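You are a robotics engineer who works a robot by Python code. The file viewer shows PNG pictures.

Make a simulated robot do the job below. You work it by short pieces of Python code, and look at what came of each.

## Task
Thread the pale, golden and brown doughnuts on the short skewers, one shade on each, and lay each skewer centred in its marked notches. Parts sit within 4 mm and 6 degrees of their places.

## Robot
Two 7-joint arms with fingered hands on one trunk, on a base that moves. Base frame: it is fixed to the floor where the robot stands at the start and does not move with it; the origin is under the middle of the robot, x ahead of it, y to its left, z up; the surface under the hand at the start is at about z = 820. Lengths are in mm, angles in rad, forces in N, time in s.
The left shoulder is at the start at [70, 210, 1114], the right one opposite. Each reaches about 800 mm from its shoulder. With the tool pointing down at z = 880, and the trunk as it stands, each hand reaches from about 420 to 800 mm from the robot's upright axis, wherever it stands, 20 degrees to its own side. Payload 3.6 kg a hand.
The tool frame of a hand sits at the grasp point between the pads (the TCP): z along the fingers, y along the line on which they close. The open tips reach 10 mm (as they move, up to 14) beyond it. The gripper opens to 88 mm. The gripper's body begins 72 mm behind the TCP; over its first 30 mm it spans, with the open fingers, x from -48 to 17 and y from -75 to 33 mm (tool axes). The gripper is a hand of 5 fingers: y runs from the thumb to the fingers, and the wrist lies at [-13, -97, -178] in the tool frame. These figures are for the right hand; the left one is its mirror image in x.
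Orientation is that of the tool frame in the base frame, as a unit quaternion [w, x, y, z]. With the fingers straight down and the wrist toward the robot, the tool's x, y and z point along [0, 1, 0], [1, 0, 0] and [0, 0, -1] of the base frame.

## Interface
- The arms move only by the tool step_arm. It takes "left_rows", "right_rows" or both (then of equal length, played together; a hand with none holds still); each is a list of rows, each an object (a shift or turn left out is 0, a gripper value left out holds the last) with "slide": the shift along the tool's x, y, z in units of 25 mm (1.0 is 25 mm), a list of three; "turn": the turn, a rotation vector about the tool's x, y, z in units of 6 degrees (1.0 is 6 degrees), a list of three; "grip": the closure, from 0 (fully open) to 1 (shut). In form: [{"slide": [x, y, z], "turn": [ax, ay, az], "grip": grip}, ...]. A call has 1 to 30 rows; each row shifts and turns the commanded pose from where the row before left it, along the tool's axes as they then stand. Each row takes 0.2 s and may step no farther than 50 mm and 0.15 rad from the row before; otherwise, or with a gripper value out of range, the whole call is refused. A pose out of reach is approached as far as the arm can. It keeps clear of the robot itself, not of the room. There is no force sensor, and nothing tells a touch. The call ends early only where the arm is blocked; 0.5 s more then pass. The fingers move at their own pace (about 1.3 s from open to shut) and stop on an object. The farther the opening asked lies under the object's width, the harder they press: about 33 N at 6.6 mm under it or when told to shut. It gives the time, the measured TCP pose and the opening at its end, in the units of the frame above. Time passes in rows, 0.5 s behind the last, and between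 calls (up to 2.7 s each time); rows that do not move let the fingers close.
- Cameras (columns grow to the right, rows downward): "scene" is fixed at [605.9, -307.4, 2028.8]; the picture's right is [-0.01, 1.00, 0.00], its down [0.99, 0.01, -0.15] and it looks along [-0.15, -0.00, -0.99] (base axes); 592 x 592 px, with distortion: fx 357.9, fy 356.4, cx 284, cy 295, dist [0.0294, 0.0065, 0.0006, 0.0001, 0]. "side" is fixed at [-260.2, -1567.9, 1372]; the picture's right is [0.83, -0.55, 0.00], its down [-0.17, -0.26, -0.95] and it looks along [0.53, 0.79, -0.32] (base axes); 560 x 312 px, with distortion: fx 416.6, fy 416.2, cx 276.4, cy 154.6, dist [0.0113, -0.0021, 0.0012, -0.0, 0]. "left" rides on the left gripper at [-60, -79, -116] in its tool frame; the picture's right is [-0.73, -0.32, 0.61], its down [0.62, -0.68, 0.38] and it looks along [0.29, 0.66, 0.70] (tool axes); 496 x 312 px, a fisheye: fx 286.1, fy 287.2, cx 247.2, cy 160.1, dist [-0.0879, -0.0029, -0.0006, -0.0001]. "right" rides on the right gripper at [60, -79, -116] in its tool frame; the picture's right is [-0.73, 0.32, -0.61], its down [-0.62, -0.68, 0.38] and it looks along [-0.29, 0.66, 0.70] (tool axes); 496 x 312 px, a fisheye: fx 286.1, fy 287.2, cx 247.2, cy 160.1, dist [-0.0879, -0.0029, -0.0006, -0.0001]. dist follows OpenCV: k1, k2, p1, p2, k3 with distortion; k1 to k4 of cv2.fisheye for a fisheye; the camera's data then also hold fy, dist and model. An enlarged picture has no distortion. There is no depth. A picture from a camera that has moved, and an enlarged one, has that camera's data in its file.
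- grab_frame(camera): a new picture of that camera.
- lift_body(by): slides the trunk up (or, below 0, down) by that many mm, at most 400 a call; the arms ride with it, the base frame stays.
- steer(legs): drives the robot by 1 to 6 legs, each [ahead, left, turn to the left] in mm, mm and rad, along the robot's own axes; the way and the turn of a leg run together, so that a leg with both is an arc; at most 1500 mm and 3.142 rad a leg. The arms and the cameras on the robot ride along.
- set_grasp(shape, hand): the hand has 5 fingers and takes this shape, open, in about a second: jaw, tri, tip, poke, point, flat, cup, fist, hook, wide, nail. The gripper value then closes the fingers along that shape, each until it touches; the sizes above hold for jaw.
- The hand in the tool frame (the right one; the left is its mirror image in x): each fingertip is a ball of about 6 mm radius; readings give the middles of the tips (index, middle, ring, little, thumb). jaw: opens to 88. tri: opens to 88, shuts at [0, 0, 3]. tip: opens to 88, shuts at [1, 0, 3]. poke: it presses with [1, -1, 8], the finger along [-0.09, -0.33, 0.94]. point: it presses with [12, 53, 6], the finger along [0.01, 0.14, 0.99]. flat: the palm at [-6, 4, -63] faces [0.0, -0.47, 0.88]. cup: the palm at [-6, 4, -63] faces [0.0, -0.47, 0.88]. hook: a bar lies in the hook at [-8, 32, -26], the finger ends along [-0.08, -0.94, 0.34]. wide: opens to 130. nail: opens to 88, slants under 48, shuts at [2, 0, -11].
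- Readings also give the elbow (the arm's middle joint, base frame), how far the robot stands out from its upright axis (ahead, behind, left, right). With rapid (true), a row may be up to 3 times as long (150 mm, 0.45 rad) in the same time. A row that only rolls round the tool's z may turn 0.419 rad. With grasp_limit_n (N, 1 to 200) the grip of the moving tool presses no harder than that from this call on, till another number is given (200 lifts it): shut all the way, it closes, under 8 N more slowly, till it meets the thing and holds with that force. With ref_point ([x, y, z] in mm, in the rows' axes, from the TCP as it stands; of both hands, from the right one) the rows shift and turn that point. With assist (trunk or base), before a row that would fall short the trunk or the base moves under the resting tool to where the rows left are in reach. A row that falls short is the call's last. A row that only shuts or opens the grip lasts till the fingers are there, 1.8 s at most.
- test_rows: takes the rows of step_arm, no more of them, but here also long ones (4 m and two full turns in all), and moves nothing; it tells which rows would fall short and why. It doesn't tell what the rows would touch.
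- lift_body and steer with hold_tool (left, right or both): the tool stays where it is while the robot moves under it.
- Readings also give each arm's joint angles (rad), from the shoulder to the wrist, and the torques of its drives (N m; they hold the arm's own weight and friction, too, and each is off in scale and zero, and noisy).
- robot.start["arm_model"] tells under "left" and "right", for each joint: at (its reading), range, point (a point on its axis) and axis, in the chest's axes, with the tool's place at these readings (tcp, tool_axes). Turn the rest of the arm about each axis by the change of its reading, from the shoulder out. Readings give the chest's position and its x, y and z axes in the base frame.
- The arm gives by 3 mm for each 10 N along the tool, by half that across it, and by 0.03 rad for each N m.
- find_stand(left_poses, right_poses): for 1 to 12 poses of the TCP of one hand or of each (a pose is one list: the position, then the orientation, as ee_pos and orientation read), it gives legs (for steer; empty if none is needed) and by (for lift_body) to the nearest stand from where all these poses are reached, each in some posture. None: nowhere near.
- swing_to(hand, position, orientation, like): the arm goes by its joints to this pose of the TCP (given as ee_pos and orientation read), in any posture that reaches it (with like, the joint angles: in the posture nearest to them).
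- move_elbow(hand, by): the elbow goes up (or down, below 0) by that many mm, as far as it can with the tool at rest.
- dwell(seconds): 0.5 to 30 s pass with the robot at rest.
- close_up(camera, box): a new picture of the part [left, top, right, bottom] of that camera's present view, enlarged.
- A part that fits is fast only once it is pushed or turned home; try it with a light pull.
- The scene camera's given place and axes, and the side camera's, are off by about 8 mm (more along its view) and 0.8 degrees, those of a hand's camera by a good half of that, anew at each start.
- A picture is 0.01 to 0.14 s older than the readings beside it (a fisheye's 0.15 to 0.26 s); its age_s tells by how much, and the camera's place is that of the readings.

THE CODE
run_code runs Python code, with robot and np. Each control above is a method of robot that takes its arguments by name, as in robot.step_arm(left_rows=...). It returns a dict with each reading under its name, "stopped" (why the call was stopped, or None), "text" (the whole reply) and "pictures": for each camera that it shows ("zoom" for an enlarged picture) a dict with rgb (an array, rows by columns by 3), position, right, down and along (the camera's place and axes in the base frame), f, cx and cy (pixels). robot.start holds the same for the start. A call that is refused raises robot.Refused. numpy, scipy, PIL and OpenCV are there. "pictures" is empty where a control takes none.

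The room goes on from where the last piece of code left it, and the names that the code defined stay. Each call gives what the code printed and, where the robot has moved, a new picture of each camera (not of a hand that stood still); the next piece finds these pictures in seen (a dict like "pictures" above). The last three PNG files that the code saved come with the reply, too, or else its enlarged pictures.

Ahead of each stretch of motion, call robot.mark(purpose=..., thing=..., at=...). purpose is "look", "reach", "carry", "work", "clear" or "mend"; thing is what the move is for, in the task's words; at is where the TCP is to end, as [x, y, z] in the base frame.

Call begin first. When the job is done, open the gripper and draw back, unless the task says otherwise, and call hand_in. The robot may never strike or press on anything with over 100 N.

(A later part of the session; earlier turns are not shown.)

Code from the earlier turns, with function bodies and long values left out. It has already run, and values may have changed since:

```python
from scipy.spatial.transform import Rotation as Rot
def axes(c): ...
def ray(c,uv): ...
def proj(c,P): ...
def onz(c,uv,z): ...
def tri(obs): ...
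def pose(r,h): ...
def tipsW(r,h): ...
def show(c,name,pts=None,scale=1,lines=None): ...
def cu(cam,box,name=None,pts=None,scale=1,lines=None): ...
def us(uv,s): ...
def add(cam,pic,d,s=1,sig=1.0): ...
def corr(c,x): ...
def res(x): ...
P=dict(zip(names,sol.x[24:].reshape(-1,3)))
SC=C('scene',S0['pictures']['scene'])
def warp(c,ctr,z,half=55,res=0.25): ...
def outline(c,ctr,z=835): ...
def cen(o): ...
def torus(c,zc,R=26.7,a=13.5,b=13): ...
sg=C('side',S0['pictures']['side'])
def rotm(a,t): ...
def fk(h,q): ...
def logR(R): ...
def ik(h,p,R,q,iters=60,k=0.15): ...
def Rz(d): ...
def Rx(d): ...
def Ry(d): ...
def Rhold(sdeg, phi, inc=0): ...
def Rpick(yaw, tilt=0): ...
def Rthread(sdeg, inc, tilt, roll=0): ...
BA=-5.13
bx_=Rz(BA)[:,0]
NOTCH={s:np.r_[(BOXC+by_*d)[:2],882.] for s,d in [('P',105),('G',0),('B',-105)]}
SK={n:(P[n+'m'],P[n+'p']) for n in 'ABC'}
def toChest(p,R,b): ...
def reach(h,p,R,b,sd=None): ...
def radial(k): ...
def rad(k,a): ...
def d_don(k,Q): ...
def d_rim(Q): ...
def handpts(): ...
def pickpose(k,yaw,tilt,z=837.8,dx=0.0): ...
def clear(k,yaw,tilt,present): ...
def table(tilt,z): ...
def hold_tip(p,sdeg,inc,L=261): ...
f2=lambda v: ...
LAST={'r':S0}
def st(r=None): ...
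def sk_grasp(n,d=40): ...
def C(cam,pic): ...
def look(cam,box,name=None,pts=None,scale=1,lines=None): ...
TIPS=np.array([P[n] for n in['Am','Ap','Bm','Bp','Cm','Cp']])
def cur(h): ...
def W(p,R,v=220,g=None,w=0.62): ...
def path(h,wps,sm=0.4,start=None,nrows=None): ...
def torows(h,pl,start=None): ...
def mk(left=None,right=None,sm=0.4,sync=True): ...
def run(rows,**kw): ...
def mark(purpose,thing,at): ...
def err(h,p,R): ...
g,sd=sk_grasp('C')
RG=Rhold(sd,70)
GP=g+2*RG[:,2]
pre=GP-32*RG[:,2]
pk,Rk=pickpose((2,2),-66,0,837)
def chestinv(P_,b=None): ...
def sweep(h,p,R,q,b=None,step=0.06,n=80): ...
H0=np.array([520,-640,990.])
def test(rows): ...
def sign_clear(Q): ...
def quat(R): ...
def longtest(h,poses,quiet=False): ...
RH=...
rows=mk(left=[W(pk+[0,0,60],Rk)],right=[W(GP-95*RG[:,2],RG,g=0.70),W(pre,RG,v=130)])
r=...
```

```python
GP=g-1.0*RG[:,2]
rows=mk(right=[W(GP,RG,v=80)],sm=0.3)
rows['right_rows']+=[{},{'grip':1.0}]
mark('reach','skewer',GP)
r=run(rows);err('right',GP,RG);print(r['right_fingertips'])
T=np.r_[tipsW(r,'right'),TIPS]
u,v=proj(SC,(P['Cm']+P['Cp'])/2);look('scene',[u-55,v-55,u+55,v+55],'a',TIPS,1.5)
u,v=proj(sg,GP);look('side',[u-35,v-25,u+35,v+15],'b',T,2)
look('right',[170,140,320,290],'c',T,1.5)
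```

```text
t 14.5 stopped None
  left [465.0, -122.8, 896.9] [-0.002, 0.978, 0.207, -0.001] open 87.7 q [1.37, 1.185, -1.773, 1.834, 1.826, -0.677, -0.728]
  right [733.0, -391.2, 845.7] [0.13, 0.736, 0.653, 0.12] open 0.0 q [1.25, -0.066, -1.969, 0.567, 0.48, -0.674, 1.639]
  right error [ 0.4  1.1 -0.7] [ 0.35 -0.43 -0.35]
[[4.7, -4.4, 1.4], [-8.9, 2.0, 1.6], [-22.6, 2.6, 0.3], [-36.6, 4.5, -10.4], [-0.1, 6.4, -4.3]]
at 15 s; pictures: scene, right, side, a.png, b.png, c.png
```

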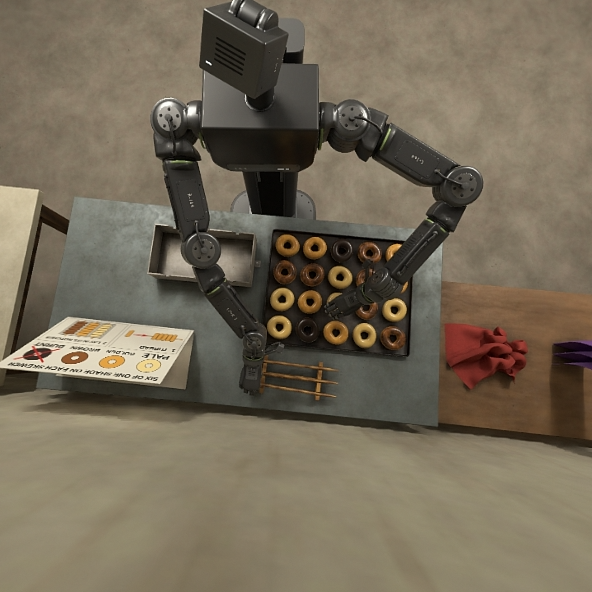

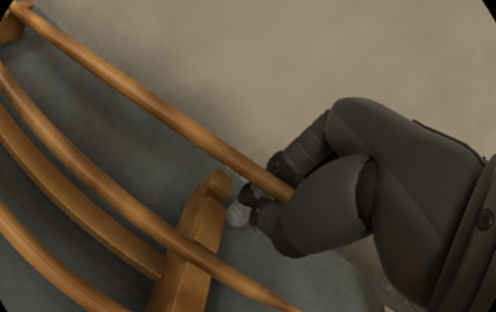

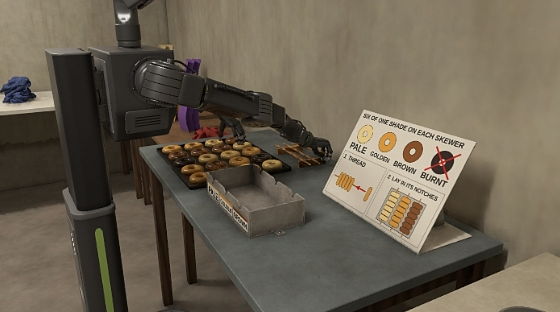

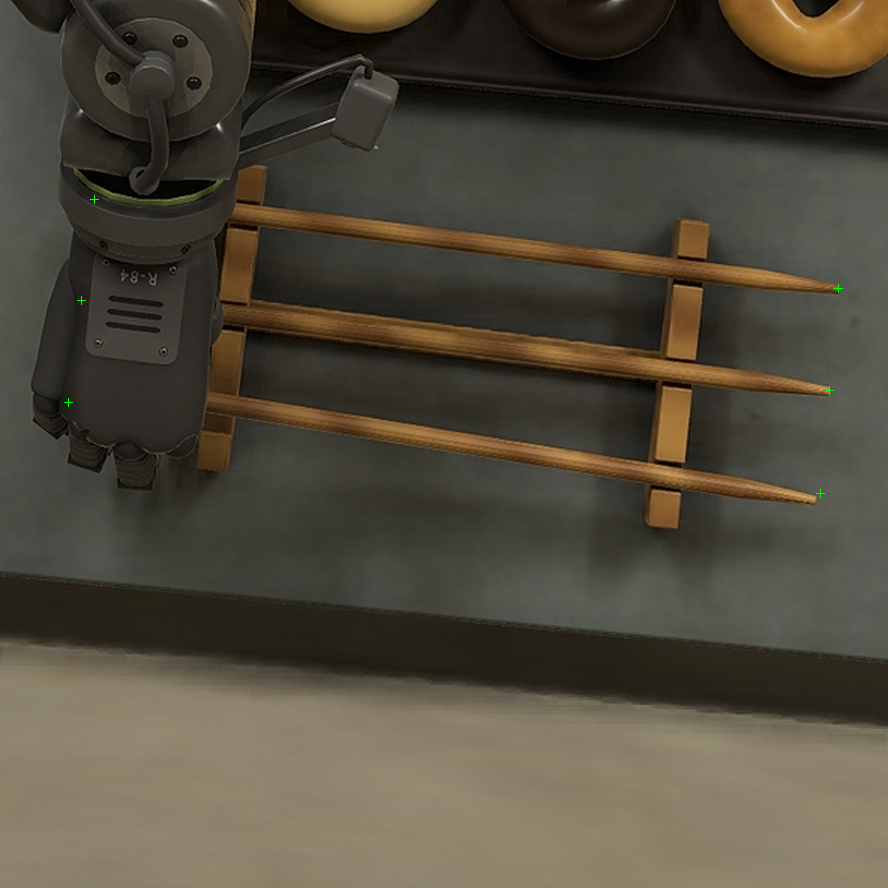

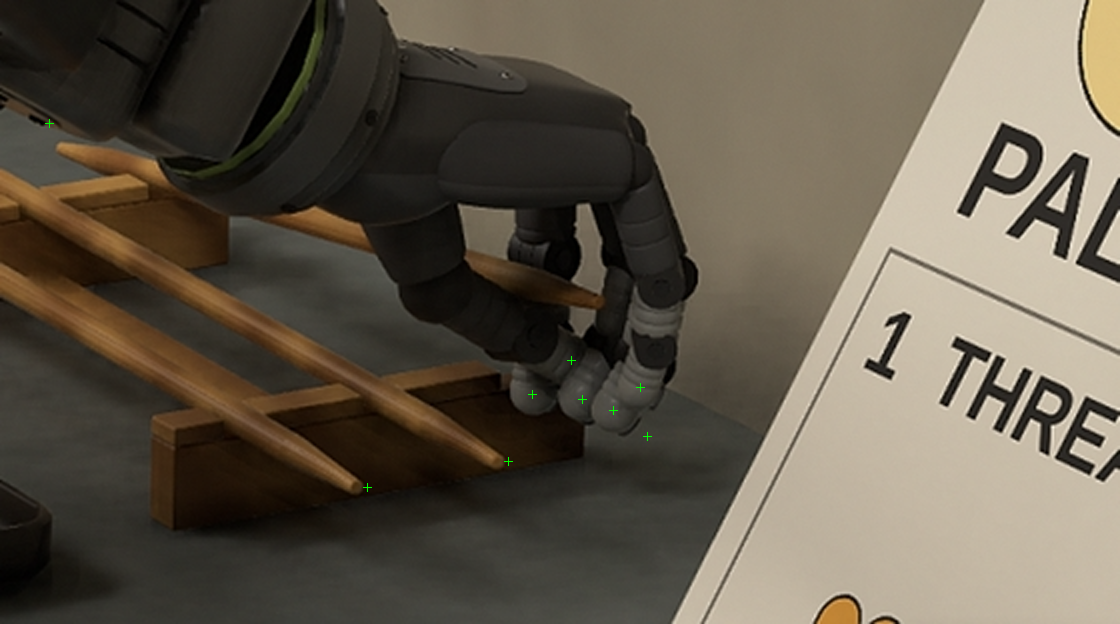

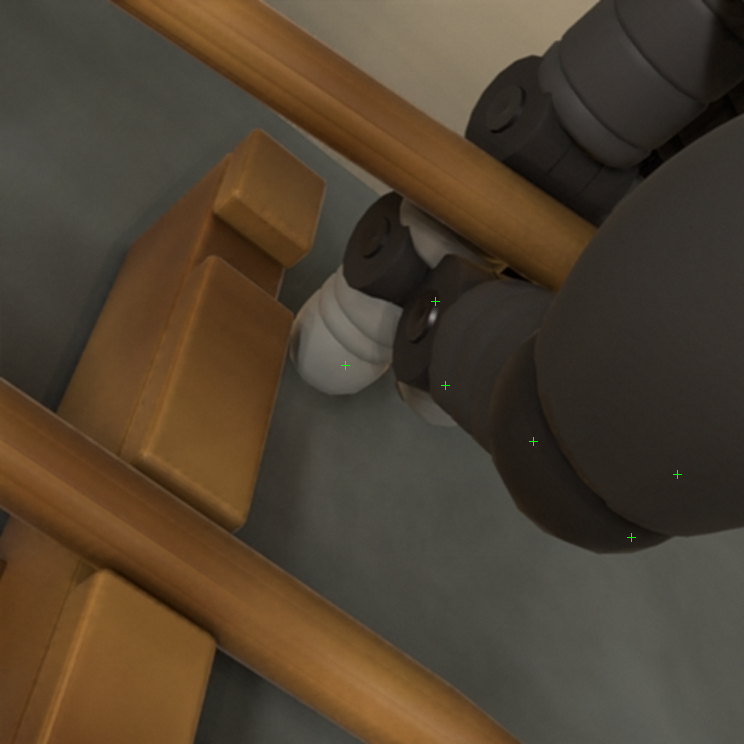

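```python
mark('mend','skewer',GP)
r=run({'right_rows':[{'grip':0.94},{'grip':0.88},{'grip':0.82},{'grip':0.72}]});print(r['right_fingertips'])
T=np.r_[tipsW(r,'right'),TIPS]
u,v=proj(SC,(P['Cm']+P['Cp'])/2);look('scene',[u-55,v-55,u+55,v+55],'a',TIPS,1.5)
u,v=proj(sg,GP);look('side',[u-35,v-25,u+35,v+15],'b',T,2)
look('right',[170,140,320,290],'c',T,1.5)
```

```text
t 18.5 stopped None
  left [464.9, -122.8, 896.9] [-0.002, 0.978, 0.207, -0.001] open 87.7 q [1.37, 1.185, -1.773, 1.834, 1.826, -0.677, -0.728]
  right [733.0, -391.2, 845.7] [0.13, 0.736, 0.653, 0.12] open 22.2 q [1.25, -0.066, -1.969, 0.567, 0.48, -0.674, 1.639]
[[4.9, 17.9, 3.7], [-9.4, 18.5, 3.0], [-23.2, 18.6, 0.1], [-36.3, 19.9, -9.8], [-1.5, -19.2, 2.1]]
at 19 s; pictures: scene, right, side, a.png, b.png, c.png
```

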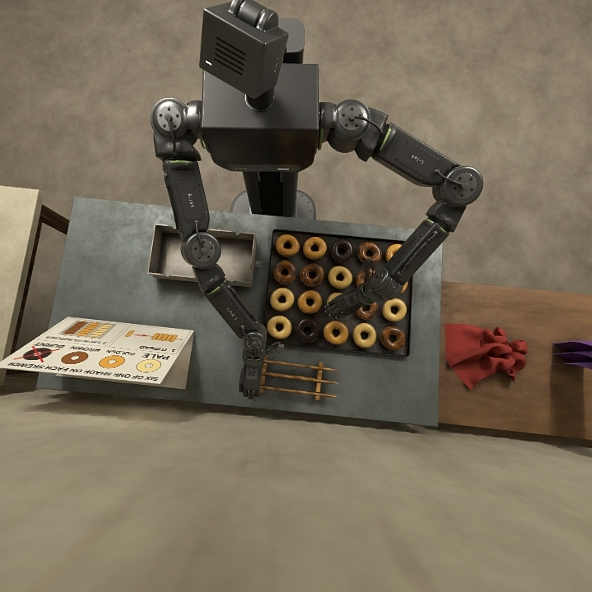

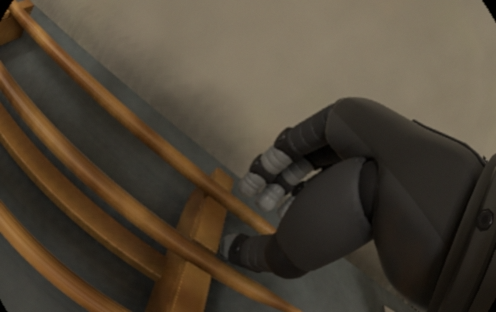

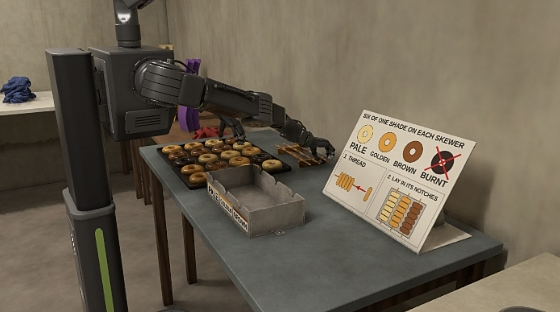

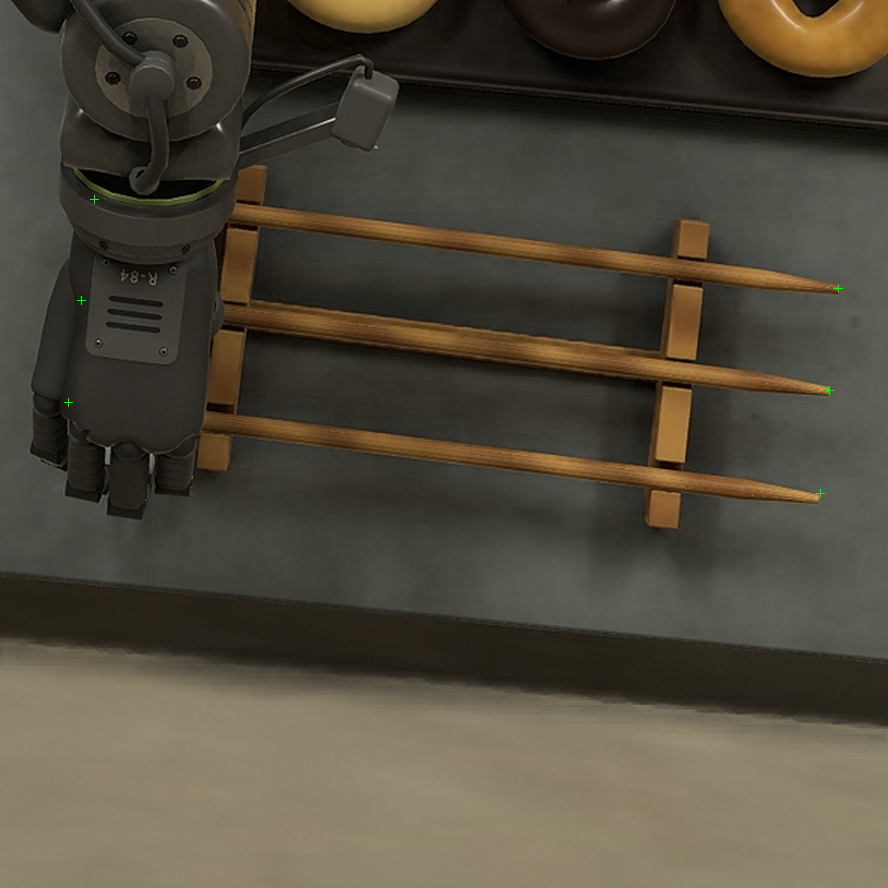

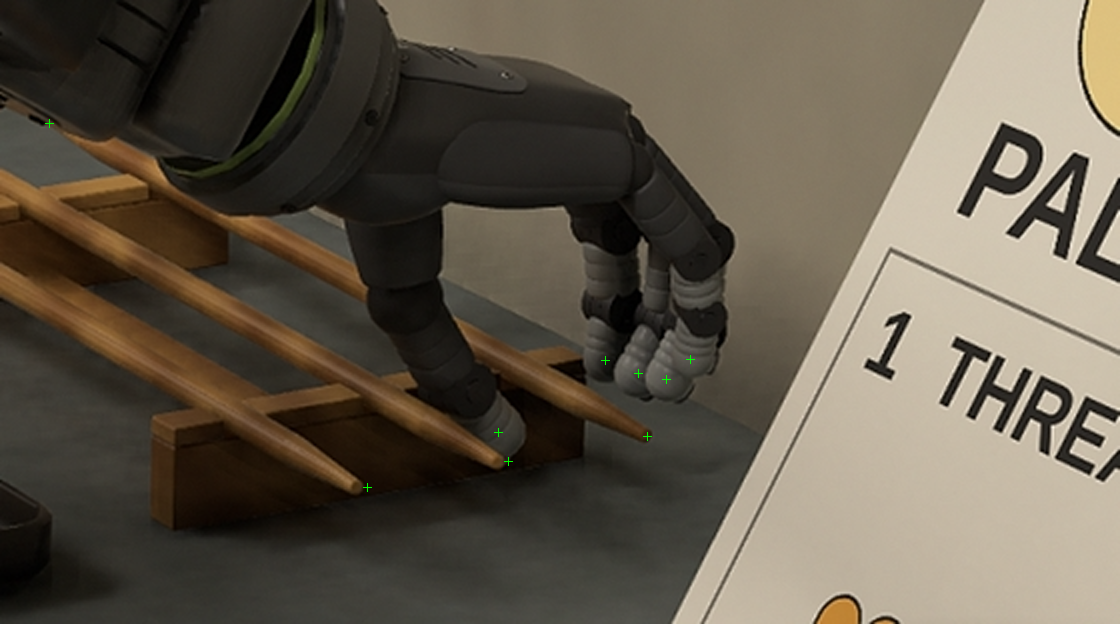

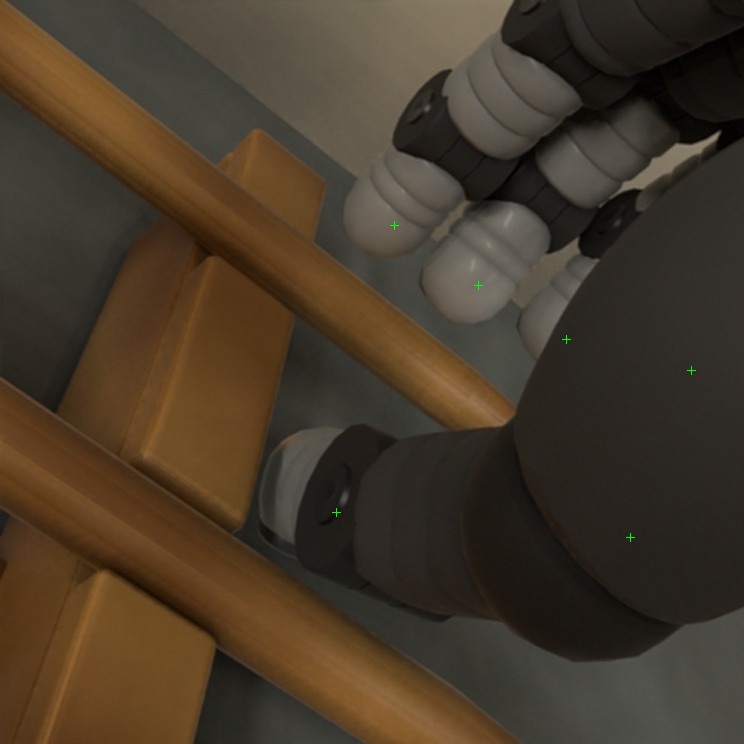

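```python
up=GP+[0,0,42]
mark('mend','skewer',up)
r=run(mk(right=[W(GP-15*RG[:,2],RG,v=120),W(up,RG,v=150)],sm=0.3))
r=robot.set_grasp(shape='hook',hand='right');LAST['r']=r;st();print(r['right_fingertips'])
T=np.r_[tipsW(r,'right'),TIPS]
u,v=proj(SC,up);look('scene',[u-35,v-40,u+35,v+30],'a',T,1.5)
u,v=proj(sg,up);look('side',[u-38,v-25,u+38,v+20],'b',T,2)
look('right',[120,60,372,312],'c',T,1.5)
```

```text
t 19.8 stopped None
  left [465.0, -122.9, 896.9] [-0.002, 0.978, 0.207, -0.001] open 87.7 q [1.368, 1.185, -1.773, 1.834, 1.826, -0.675, -0.73]
  right [732.9, -392.6, 889.6] [0.129, 0.732, 0.659, 0.114] open 22.3 q [1.314, 0.047, -1.829, 0.792, 0.456, -0.806, 1.541]
t 21.4 stopped None
  left [464.9, -122.8, 896.9] [-0.002, 0.978, 0.207, -0.001] open 87.7 q [1.368, 1.185, -1.773, 1.834, 1.826, -0.675, -0.73]
  right [732.9, -392.8, 889.4] [0.129, 0.733, 0.659, 0.113] open 39.9 q [1.314, 0.047, -1.829, 0.792, 0.456, -0.806, 1.541]
[[6.2, 28.0, -14.2], [-8.8, 32.9, -7.6], [-23.2, 27.8, -10.4], [-40.5, 21.9, -23.9], [40.7, 41.2, -36.0]]
at 21 s; pictures: scene, right, side, a.png, b.png, c.png
```

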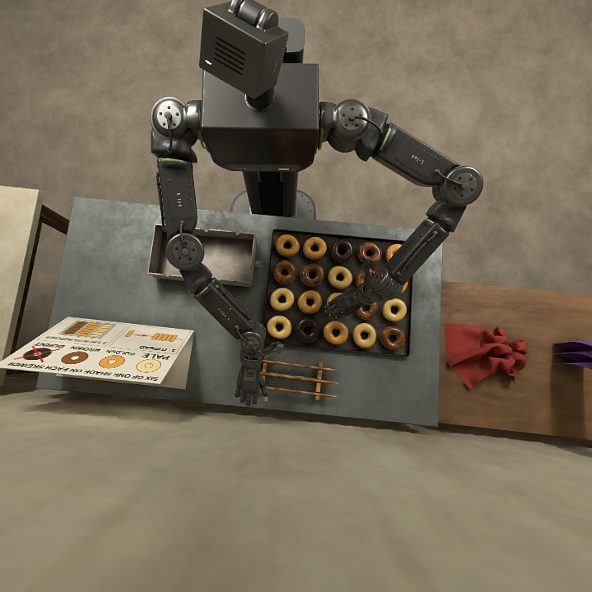

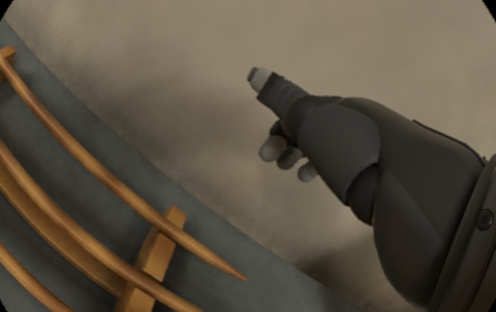

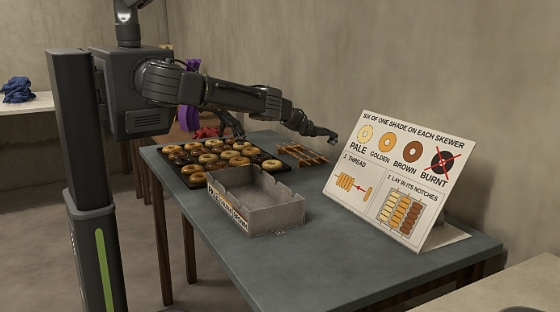

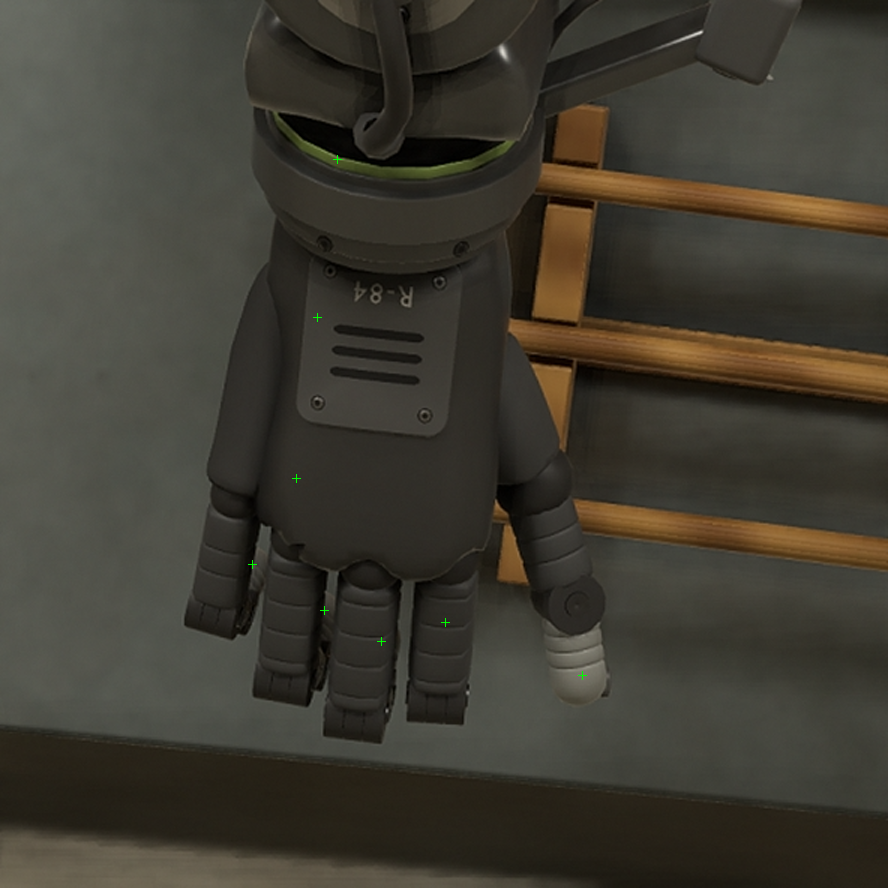

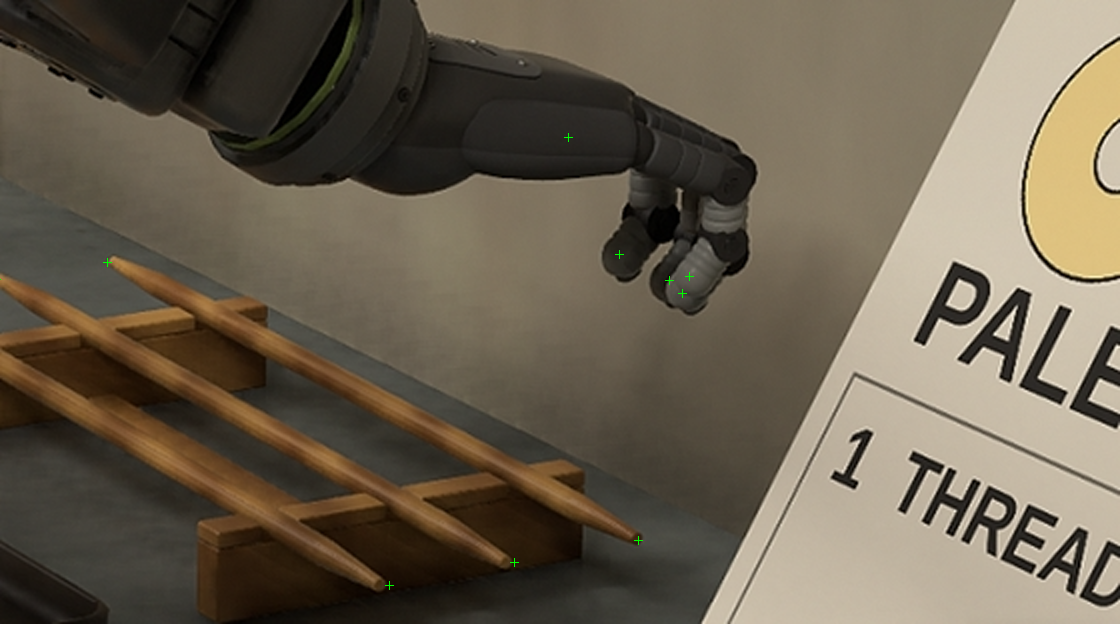

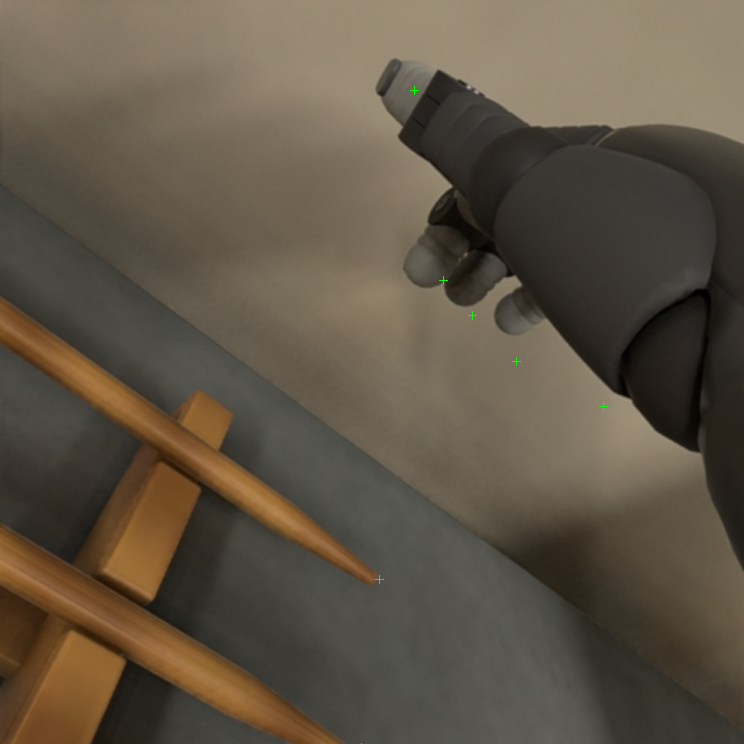

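```python
mark('look','skewer',up)
look('right',[120,60,372,312],'c0',T,1.5)
r=run({'right_rows':[{'grip':0.5}]});print(r['right_fingertips'])
r=run({'right_rows':[{'grip':1.0}]});print(r['right_fingertips'])
T=np.r_[tipsW(r,'right'),TIPS]
u,v=proj(sg,up);look('side',[u-38,v-25,u+38,v+20],'b',T,2)
look('right',[200,40,420,260],'c',T,1.5)
look('left',[85,20,165,100],'a',T,1.5)
```

```text
t 22.7 stopped None
  left [465.0, -122.8, 896.9] [-0.002, 0.978, 0.207, -0.001] open 87.7 q [1.368, 1.185, -1.773, 1.834, 1.826, -0.675, -0.73]
  right [732.9, -392.8, 889.4] [0.129, 0.732, 0.659, 0.114] open 19.7 q [1.314, 0.047, -1.829, 0.792, 0.456, -0.806, 1.541]
[[6.0, 9.0, -28.2], [-8.9, 10.0, -24.0], [-23.4, 6.2, -29.1], [-36.9, 3.9, -38.0], [38.0, 42.1, -35.8]]
t 24.1 stopped None
  left [464.9, -122.8, 896.9] [-0.002, 0.978, 0.207, -0.001] open 87.7 q [1.368, 1.185, -1.773, 1.834, 1.826, -0.675, -0.73]
  right [732.9, -392.8, 889.4] [0.129, 0.733, 0.659, 0.113] open 1.0 q [1.314, 0.047, -1.829, 0.792, 0.456, -0.806, 1.541]
[[7.1, 2.0, -46.7], [-8.3, 1.8, -45.7], [-22.4, -0.7, -46.7], [-35.7, -1.0, -53.0], [36.7, 43.1, -35.9]]
at 24 s; pictures: scene, right, side, b.png, c.png, a.png
```

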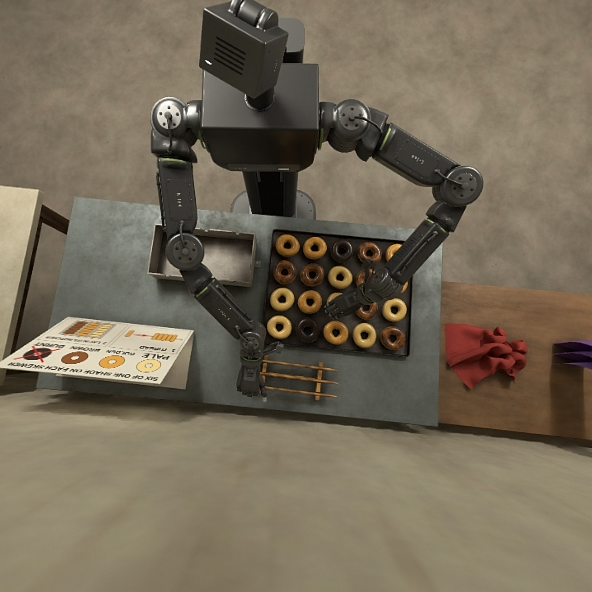

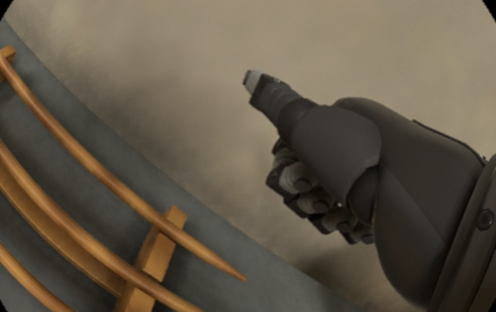

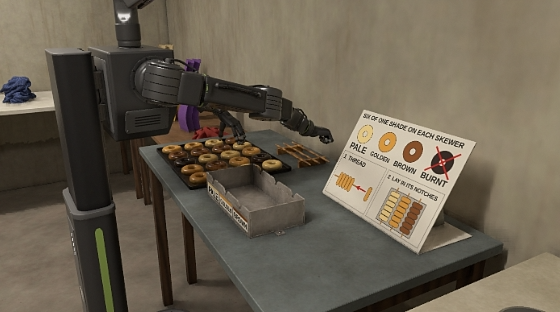

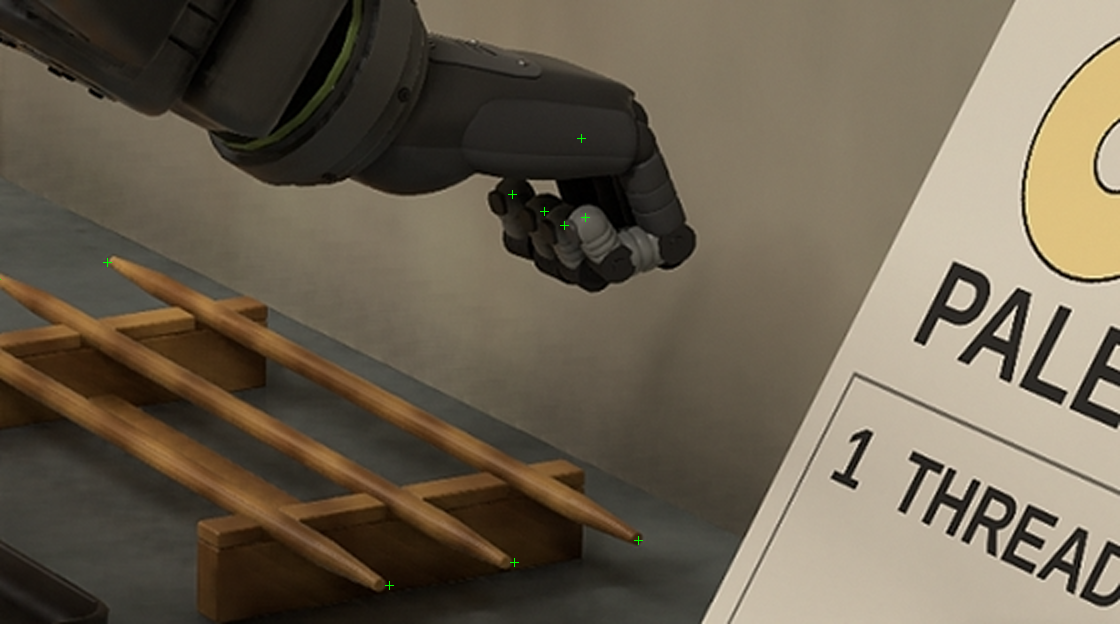

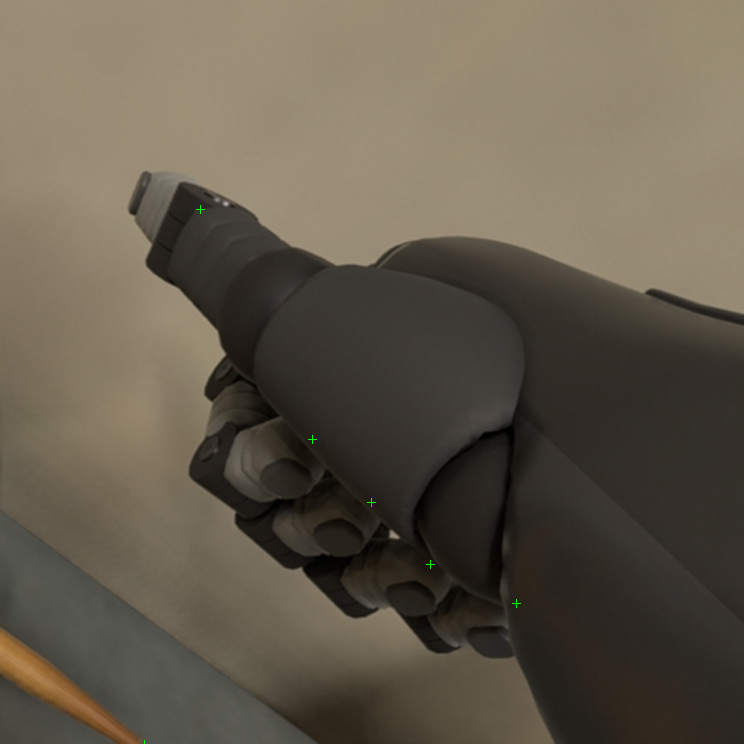

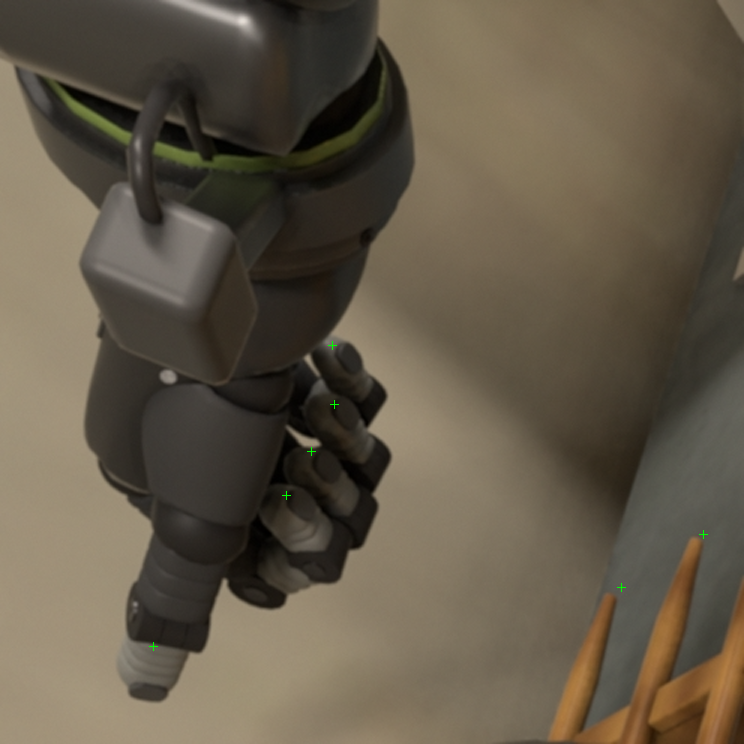

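```python
p,R=cur('right')
def un(t): t=np.array(t);return np.array([t[0],0.88*(t[1]-4)+0.47*(t[2]+63),-0.47*(t[1]-4)+0.88*(t[2]+63)])
def ontool(c,uv,x,h='right'):
    p,R=cur(h);d=R.T@ray(c,uv);o=R.T@(c['position']-p);return o+d*(x-o[0])/d[0]
u,v=proj(sg,up);zb=look('side',[u-38,v-25,u+38,v+20])
zl=look('left',[85,20,165,100])
for nm,uv,x in[('wrist ring bottom',(290,185),-13),('thenar',(410,195),-10),('palm little side',(560,180),-40),('little PIP',(677,243),-46),('little DIP',(614,266),-43),('little tip',(587,220),-36),('little MCP',(640,135),-42)]:
    t=ontool(zb,us(uv,2),x);print(nm,t.round(1),un(t).round(1))
for nm,uv,x in[('index PIP',(253,595),14),('index DIP',(318,570),14),('index tip',(283,505),7),('thumb tip',(148,675),37),('thumb IP under',(209,635),40),('thumb prox under',(222,575),36),('thumb MCP under',(247,535),32),('thumb meta under',(280,440),25),('thumb IP top',(128,615),40)]:
    t=ontool(zl,us(uv,1.5),x);print(nm,t.round(1),un(t).round(1))
print(np.array([un(t) for t in LAST['r']['right_fingertips']]))
u,v=proj(SC,up);zs=look('scene',[u-30,v-35,u+30,v+25],'a',tipsW(LAST['r'],'right'),1.5)
```

```text
wrist ring bottom [-13.  -70.6 -92.5] [-13.  -79.5   9. ]
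thenar [-10.  -36.2 -71. ] [-10.  -39.1  11.9]
palm little side [-40.   -7.2 -68.9] [-40.  -12.6   0.1]
little PIP [-46.   18.2 -37.8] [-46.   24.4  15.5]
little DIP [-43.   -0.4 -39.5] [-43.    7.1  22.8]
little tip [-36.   -0.7 -52. ] [-36.    1.   11.9]
little MCP [-42.   18.6 -70.1] [-42.    9.5 -13.1]
index PIP [ 14.   31.5 -25.9] [14.  41.7 19.7]
index DIP [ 14.    6.6 -29.6] [14.  18.  28.2]
index tip [  7.    5.6 -44.2] [ 7.  10.2 15.8]
thumb tip [ 37.   54.4 -27.5] [37.  61.   7.6]
thumb IP under [ 40.   20.  -38.9] [40.  25.4 13.7]
thumb prox under [ 36.    3.8 -51.6] [36.   5.2 10.1]
thumb MCP under [ 32.   -8.3 -57.5] [32.  -8.3 10.6]
thumb meta under [ 25.  -31.6 -73.4] [ 25.  -36.2   7.5]
thumb IP top [ 40.   33.9 -49.1] [40.  32.9 -1.8]
[[  7.1     5.901  15.284]
 [ -8.3     6.195  16.258]
 [-22.4     3.525  16.553]
 [-35.7     0.3    11.15 ]
 [ 36.7    47.145   5.471]]
at 24 s; pictures: a.png
```

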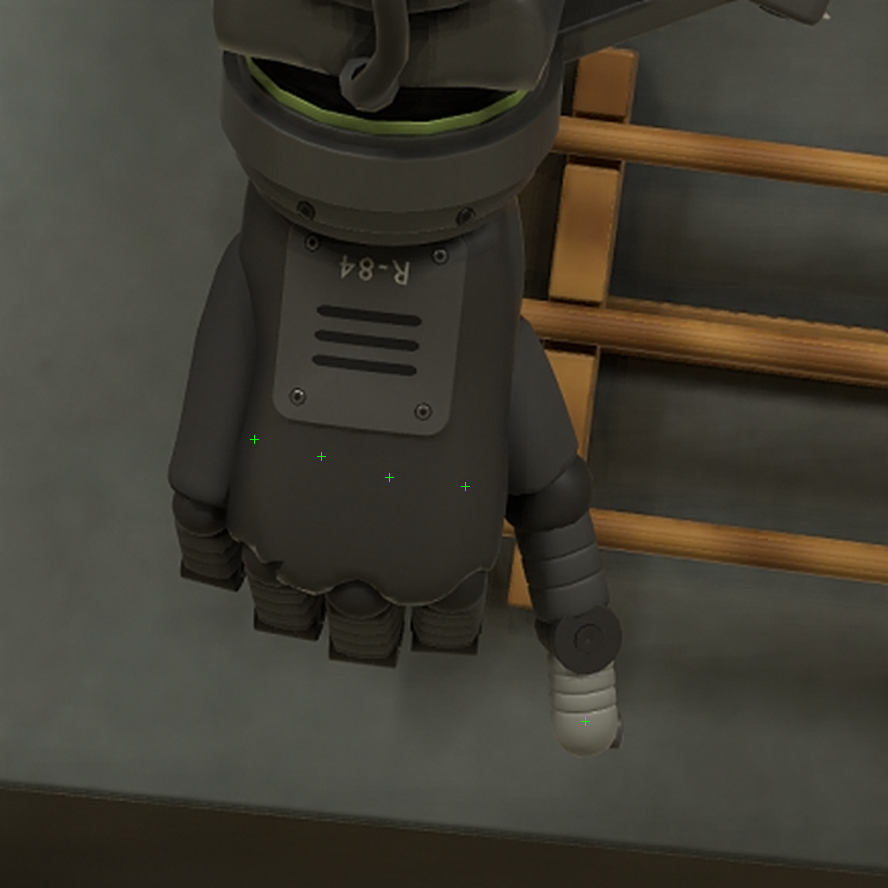

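```python
EU=np.array([0,0.882,0.471]);EN=np.array([0,-0.471,0.882]);EX=np.array([1.,0,0])
def xun(x,u,n): return np.array([0,4,-63.])+x*EX+u*EU+n*EN
def unit(v): v=np.array(v,float);return v/np.linalg.norm(v)
def sdir(az,inc=0): return Rz(az)@np.array([np.cos(np.radians(inc)),0,np.sin(np.radians(inc))])
def hookpose(Pw,az,inc,pt,d,phi=62):
    # right hand pose that puts tool point pt at Pw and tool direction d along the skewer
    d=unit(d);gdir=np.array([0,-np.cos(np.radians(phi)),np.sin(np.radians(phi))]);a=unit(gdir-d*(gdir@d))
    s=sdir(az,inc);b=unit(np.array([0,0,-1.])+s*s[2])
    R=np.c_[s,b,np.cross(s,b)]@np.c_[d,a,np.cross(d,a)].T
    return np.array(Pw,float)-R@pt,R
def skewer_scene(n,name=None):
    # axis of a skewer lying on the rest, from the scene camera
    u,v=proj(SC,(P[n+'m']+P[n+'p'])/2);return look('scene',[u-55,v-55,u+55,v+55],name,TIPS,1.5)
zs=skewer_scene('C');print(onz(zs,us((819,497),1.5),845.5),P['Cp'])
SK['C']=(P['Cm']+[1.0,-0.7,0],P['Cp']+[1.5,-0.7,0])
gi,sd=sk_grasp('C',42)
PT=xun(6.5,25,20);DD=EX+0.07*EU+0.07*EN
HP_,HR_=hookpose(gi,sd,0,PT,DD);print(HP_,HR_)
opentips=np.array([[6.2,28.0,-14.2],[-8.8,32.9,-7.6],[-23.2,27.8,-10.4],[-40.5,21.9,-23.9],[40.7,41.2,-36.0]])
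print((HP_+opentips@HR_.T-SK['C'][0])@Rz(sd))
B0=(0,-366,0,50);print(reach('right',HP_,HR_,B0)[:2])
mark('reach','skewer',HP_)
r=robot.lift_body(by=-50,hold_tool='both');LAST['r']=r;st()
rows=mk(right=[W(HP_+[0,0,32],HR_,v=110,g=0.0),W(HP_+[0,0,6],HR_,v=70)],sm=0.4)
if test(rows):
    r=run(rows);err('right',HP_+[0,0,6],HR_);print((tipsW(r,'right')-SK['C'][0])@Rz(sd))
    T=np.r_[tipsW(r,'right'),TIPS]
    u,v=proj(SC,gi);look('scene',[u-30,v-35,u+30,v+25],'a',T,1.5)
    u,v=proj(sg,gi);look('side',[u-42,v-22,u+28,v+17],'b',T,2)
    look('right',[170,60,350,240],'c',T,1.5)
```

```text
[ 763.787 -132.973  845.5  ] [ 762.166 -132.432  845.534]
[ 735.322 -395.025  807.624] [[ 0.044  0.878  0.476]
 [ 0.997 -0.071  0.041]
 [ 0.07   0.473 -0.879]]
[[ 43.854 -19.114 -11.662]
 [ 29.689 -27.567 -16.188]
 [ 14.949 -22.767 -17.141]
 [ -3.708 -12.453  -9.274]
 [ 76.51  -18.127  16.13 ]]
(np.float64(0.19880941260795168), array([ 0.753, -0.203, -0.302,  0.73 , -0.668, -0.505,  0.901]))
t 25.7 stopped None
  left [465.4, -121.8, 896.2] [-0.002, 0.978, 0.207, -0.001] open 87.7 q [1.484, 1.229, -1.754, 1.899, 1.845, -0.78, -0.665]
  right [733.1, -392.7, 889.5] [0.129, 0.733, 0.659, 0.113] open 0.2 q [1.415, 0.108, -1.817, 0.939, 0.532, -0.894, 1.499]
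7 rows: {'every row is in reach': ''}
t 27.6 stopped None
  left [465.4, -121.8, 896.0] [-0.002, 0.978, 0.207, -0.001] open 87.7 q [1.484, 1.229, -1.754, 1.899, 1.845, -0.78, -0.665]
  right [734.7, -395.8, 814.2] [0.152, 0.706, 0.664, 0.193] open 39.7 q [1.216, 0.091, -1.824, 0.808, 0.08, -0.709, 1.843]
  right error [-0.6 -0.8  0.6] [0.07 0.1  0.02]
[[ 43.68  -18.534  -4.974]
 [ 28.511 -24.57   -8.986]
 [ 13.398 -19.508  -9.215]
 [ -3.24   -8.428  -3.82 ]
 [ 76.028 -17.395  22.377]]
at 28 s; pictures: scene, right, side, a.png, b.png, c.png
```

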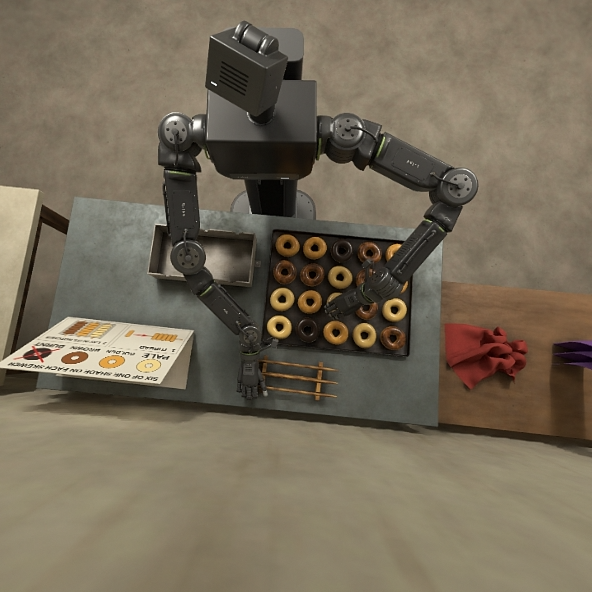

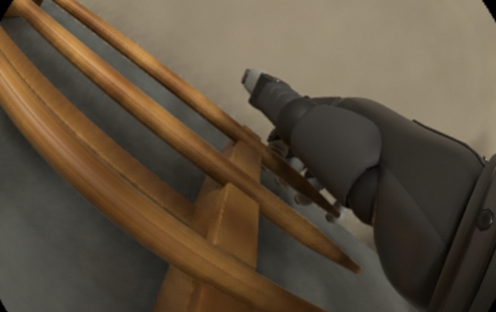

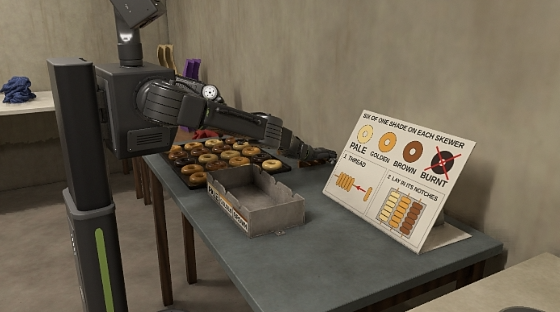

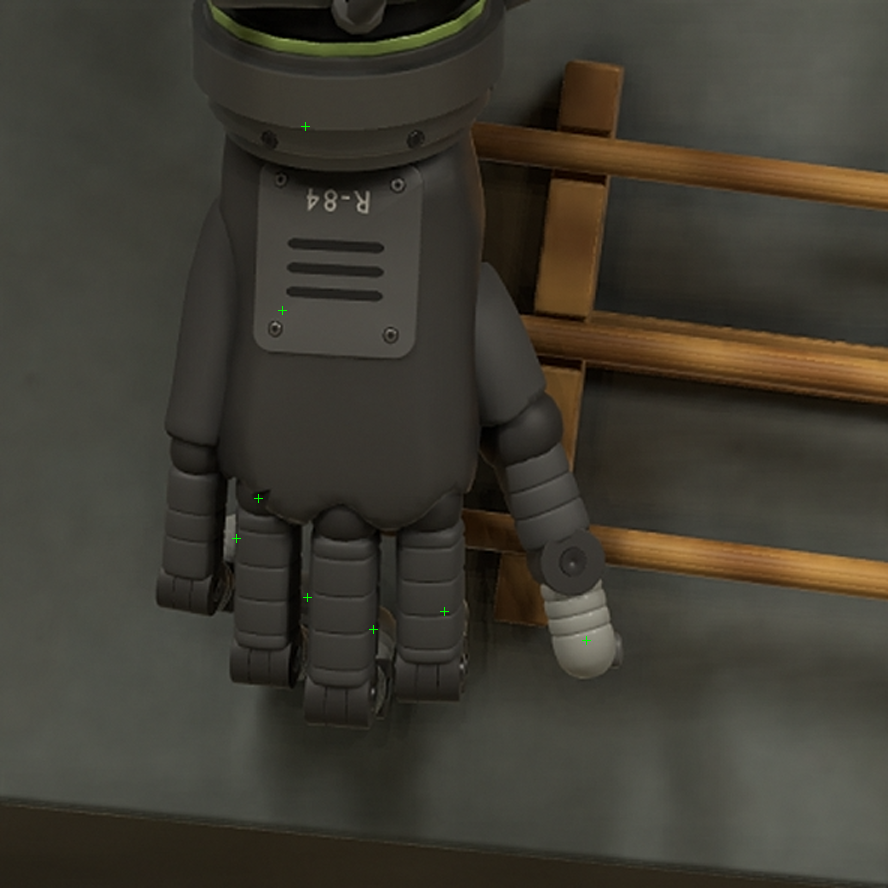

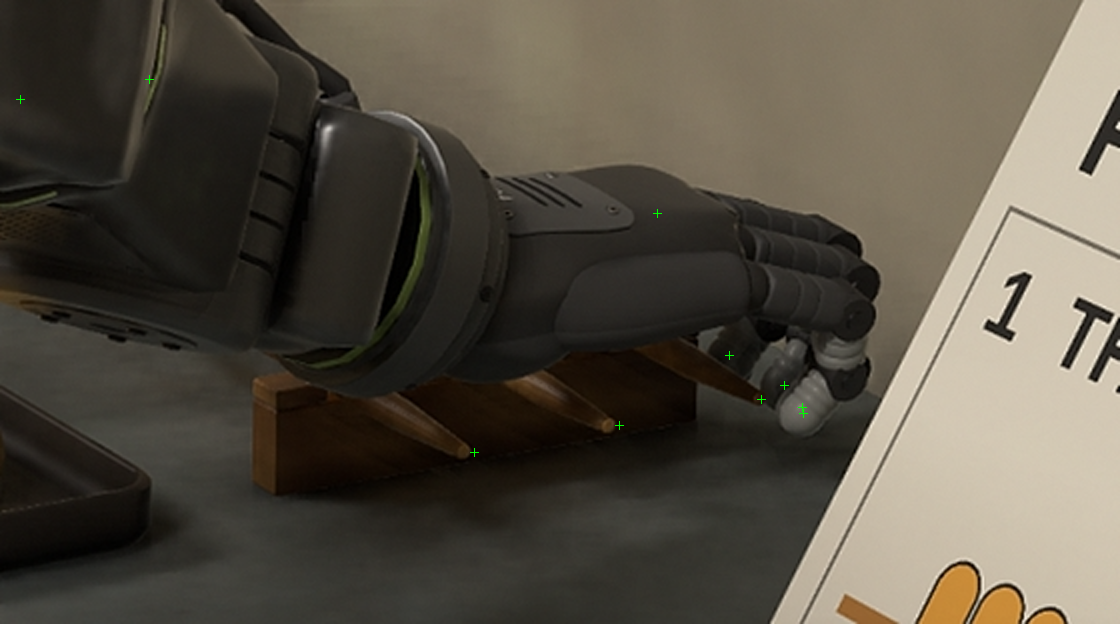

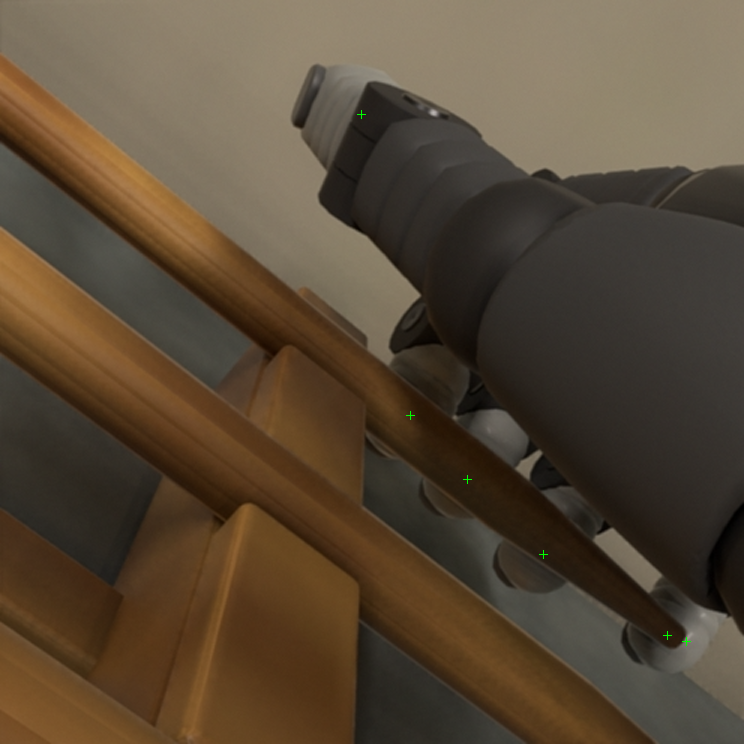

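```python
zb=look('side',[u-42,v-22,u+28,v+17])
for uv in[(150,352),(340,397),(480,380)]:
    d=ray(zb,us(uv,2));o=zb['position'];print([(o+d*(y-o[1])/d[1]).round() for y in(-430,-400)])
fw=Rz(sd)@np.array([0,-1.,0])
PT2=xun(6.5,20,18)
P1,R1=hookpose(gi+[0,0,12],sd,-3,PT2,EX+0.12*EU+0.17*EN)
a=path('right',[W(HP_,HR_,v=40)],sm=0.2)
a+=[(HP_,HR_,0.3),(HP_,HR_,0.55)]
b=path('right',[W(P1,R1,v=25,g=1.0)],sm=0.2,start=(HP_,HR_),nrows=4)
b=[(p,R,g_) for (p,R,_),g_ in zip(b,np.linspace(0.66,1,len(b)))]
rows={'right_rows':torows('right',a+b)}
if test(rows):
    mark('reach','skewer',P1)
    r=run(rows);err('right',P1,R1);print(np.array([un(t) for t in r['right_fingertips']]))
    T=np.r_[tipsW(r,'right'),TIPS]
    skewer_scene('C','a')
    u,v=proj(sg,gi);look('side',[u-42,v-22,u+28,v+17],'b',T,2)
    look('right',[170,60,350,240],'c',T,1.5)
```

```text
[array([ 551., -430.,  890.]), array([ 573., -400.,  878.])]
[array([ 604., -430.,  870.]), array([ 627., -400.,  856.])]
[array([ 645., -430.,  866.]), array([ 669., -400.,  853.])]
8 rows: {'every row is in reach': ''}
t 30.8 stopped None
  left [465.4, -121.8, 895.9] [-0.002, 0.978, 0.207, -0.001] open 87.7 q [1.484, 1.229, -1.754, 1.899, 1.845, -0.78, -0.665]
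  right [740.4, -393.1, 818.0] [0.138, 0.692, 0.675, 0.215] open 8.7 q [1.213, 0.098, -1.805, 0.785, 0.035, -0.627, 1.878]
  right error [-0.5 -0.1  0.4] [-0.15 -0.18 -0.15]
[[  6.4     9.936  20.933]
 [ -8.3    12.455  23.32 ]
 [-22.3     8.863  22.524]
 [-36.4     6.989  19.227]
 [ 33.1    48.899   4.308]]
at 31 s; pictures: scene, right, side, a.png, b.png, c.png
```

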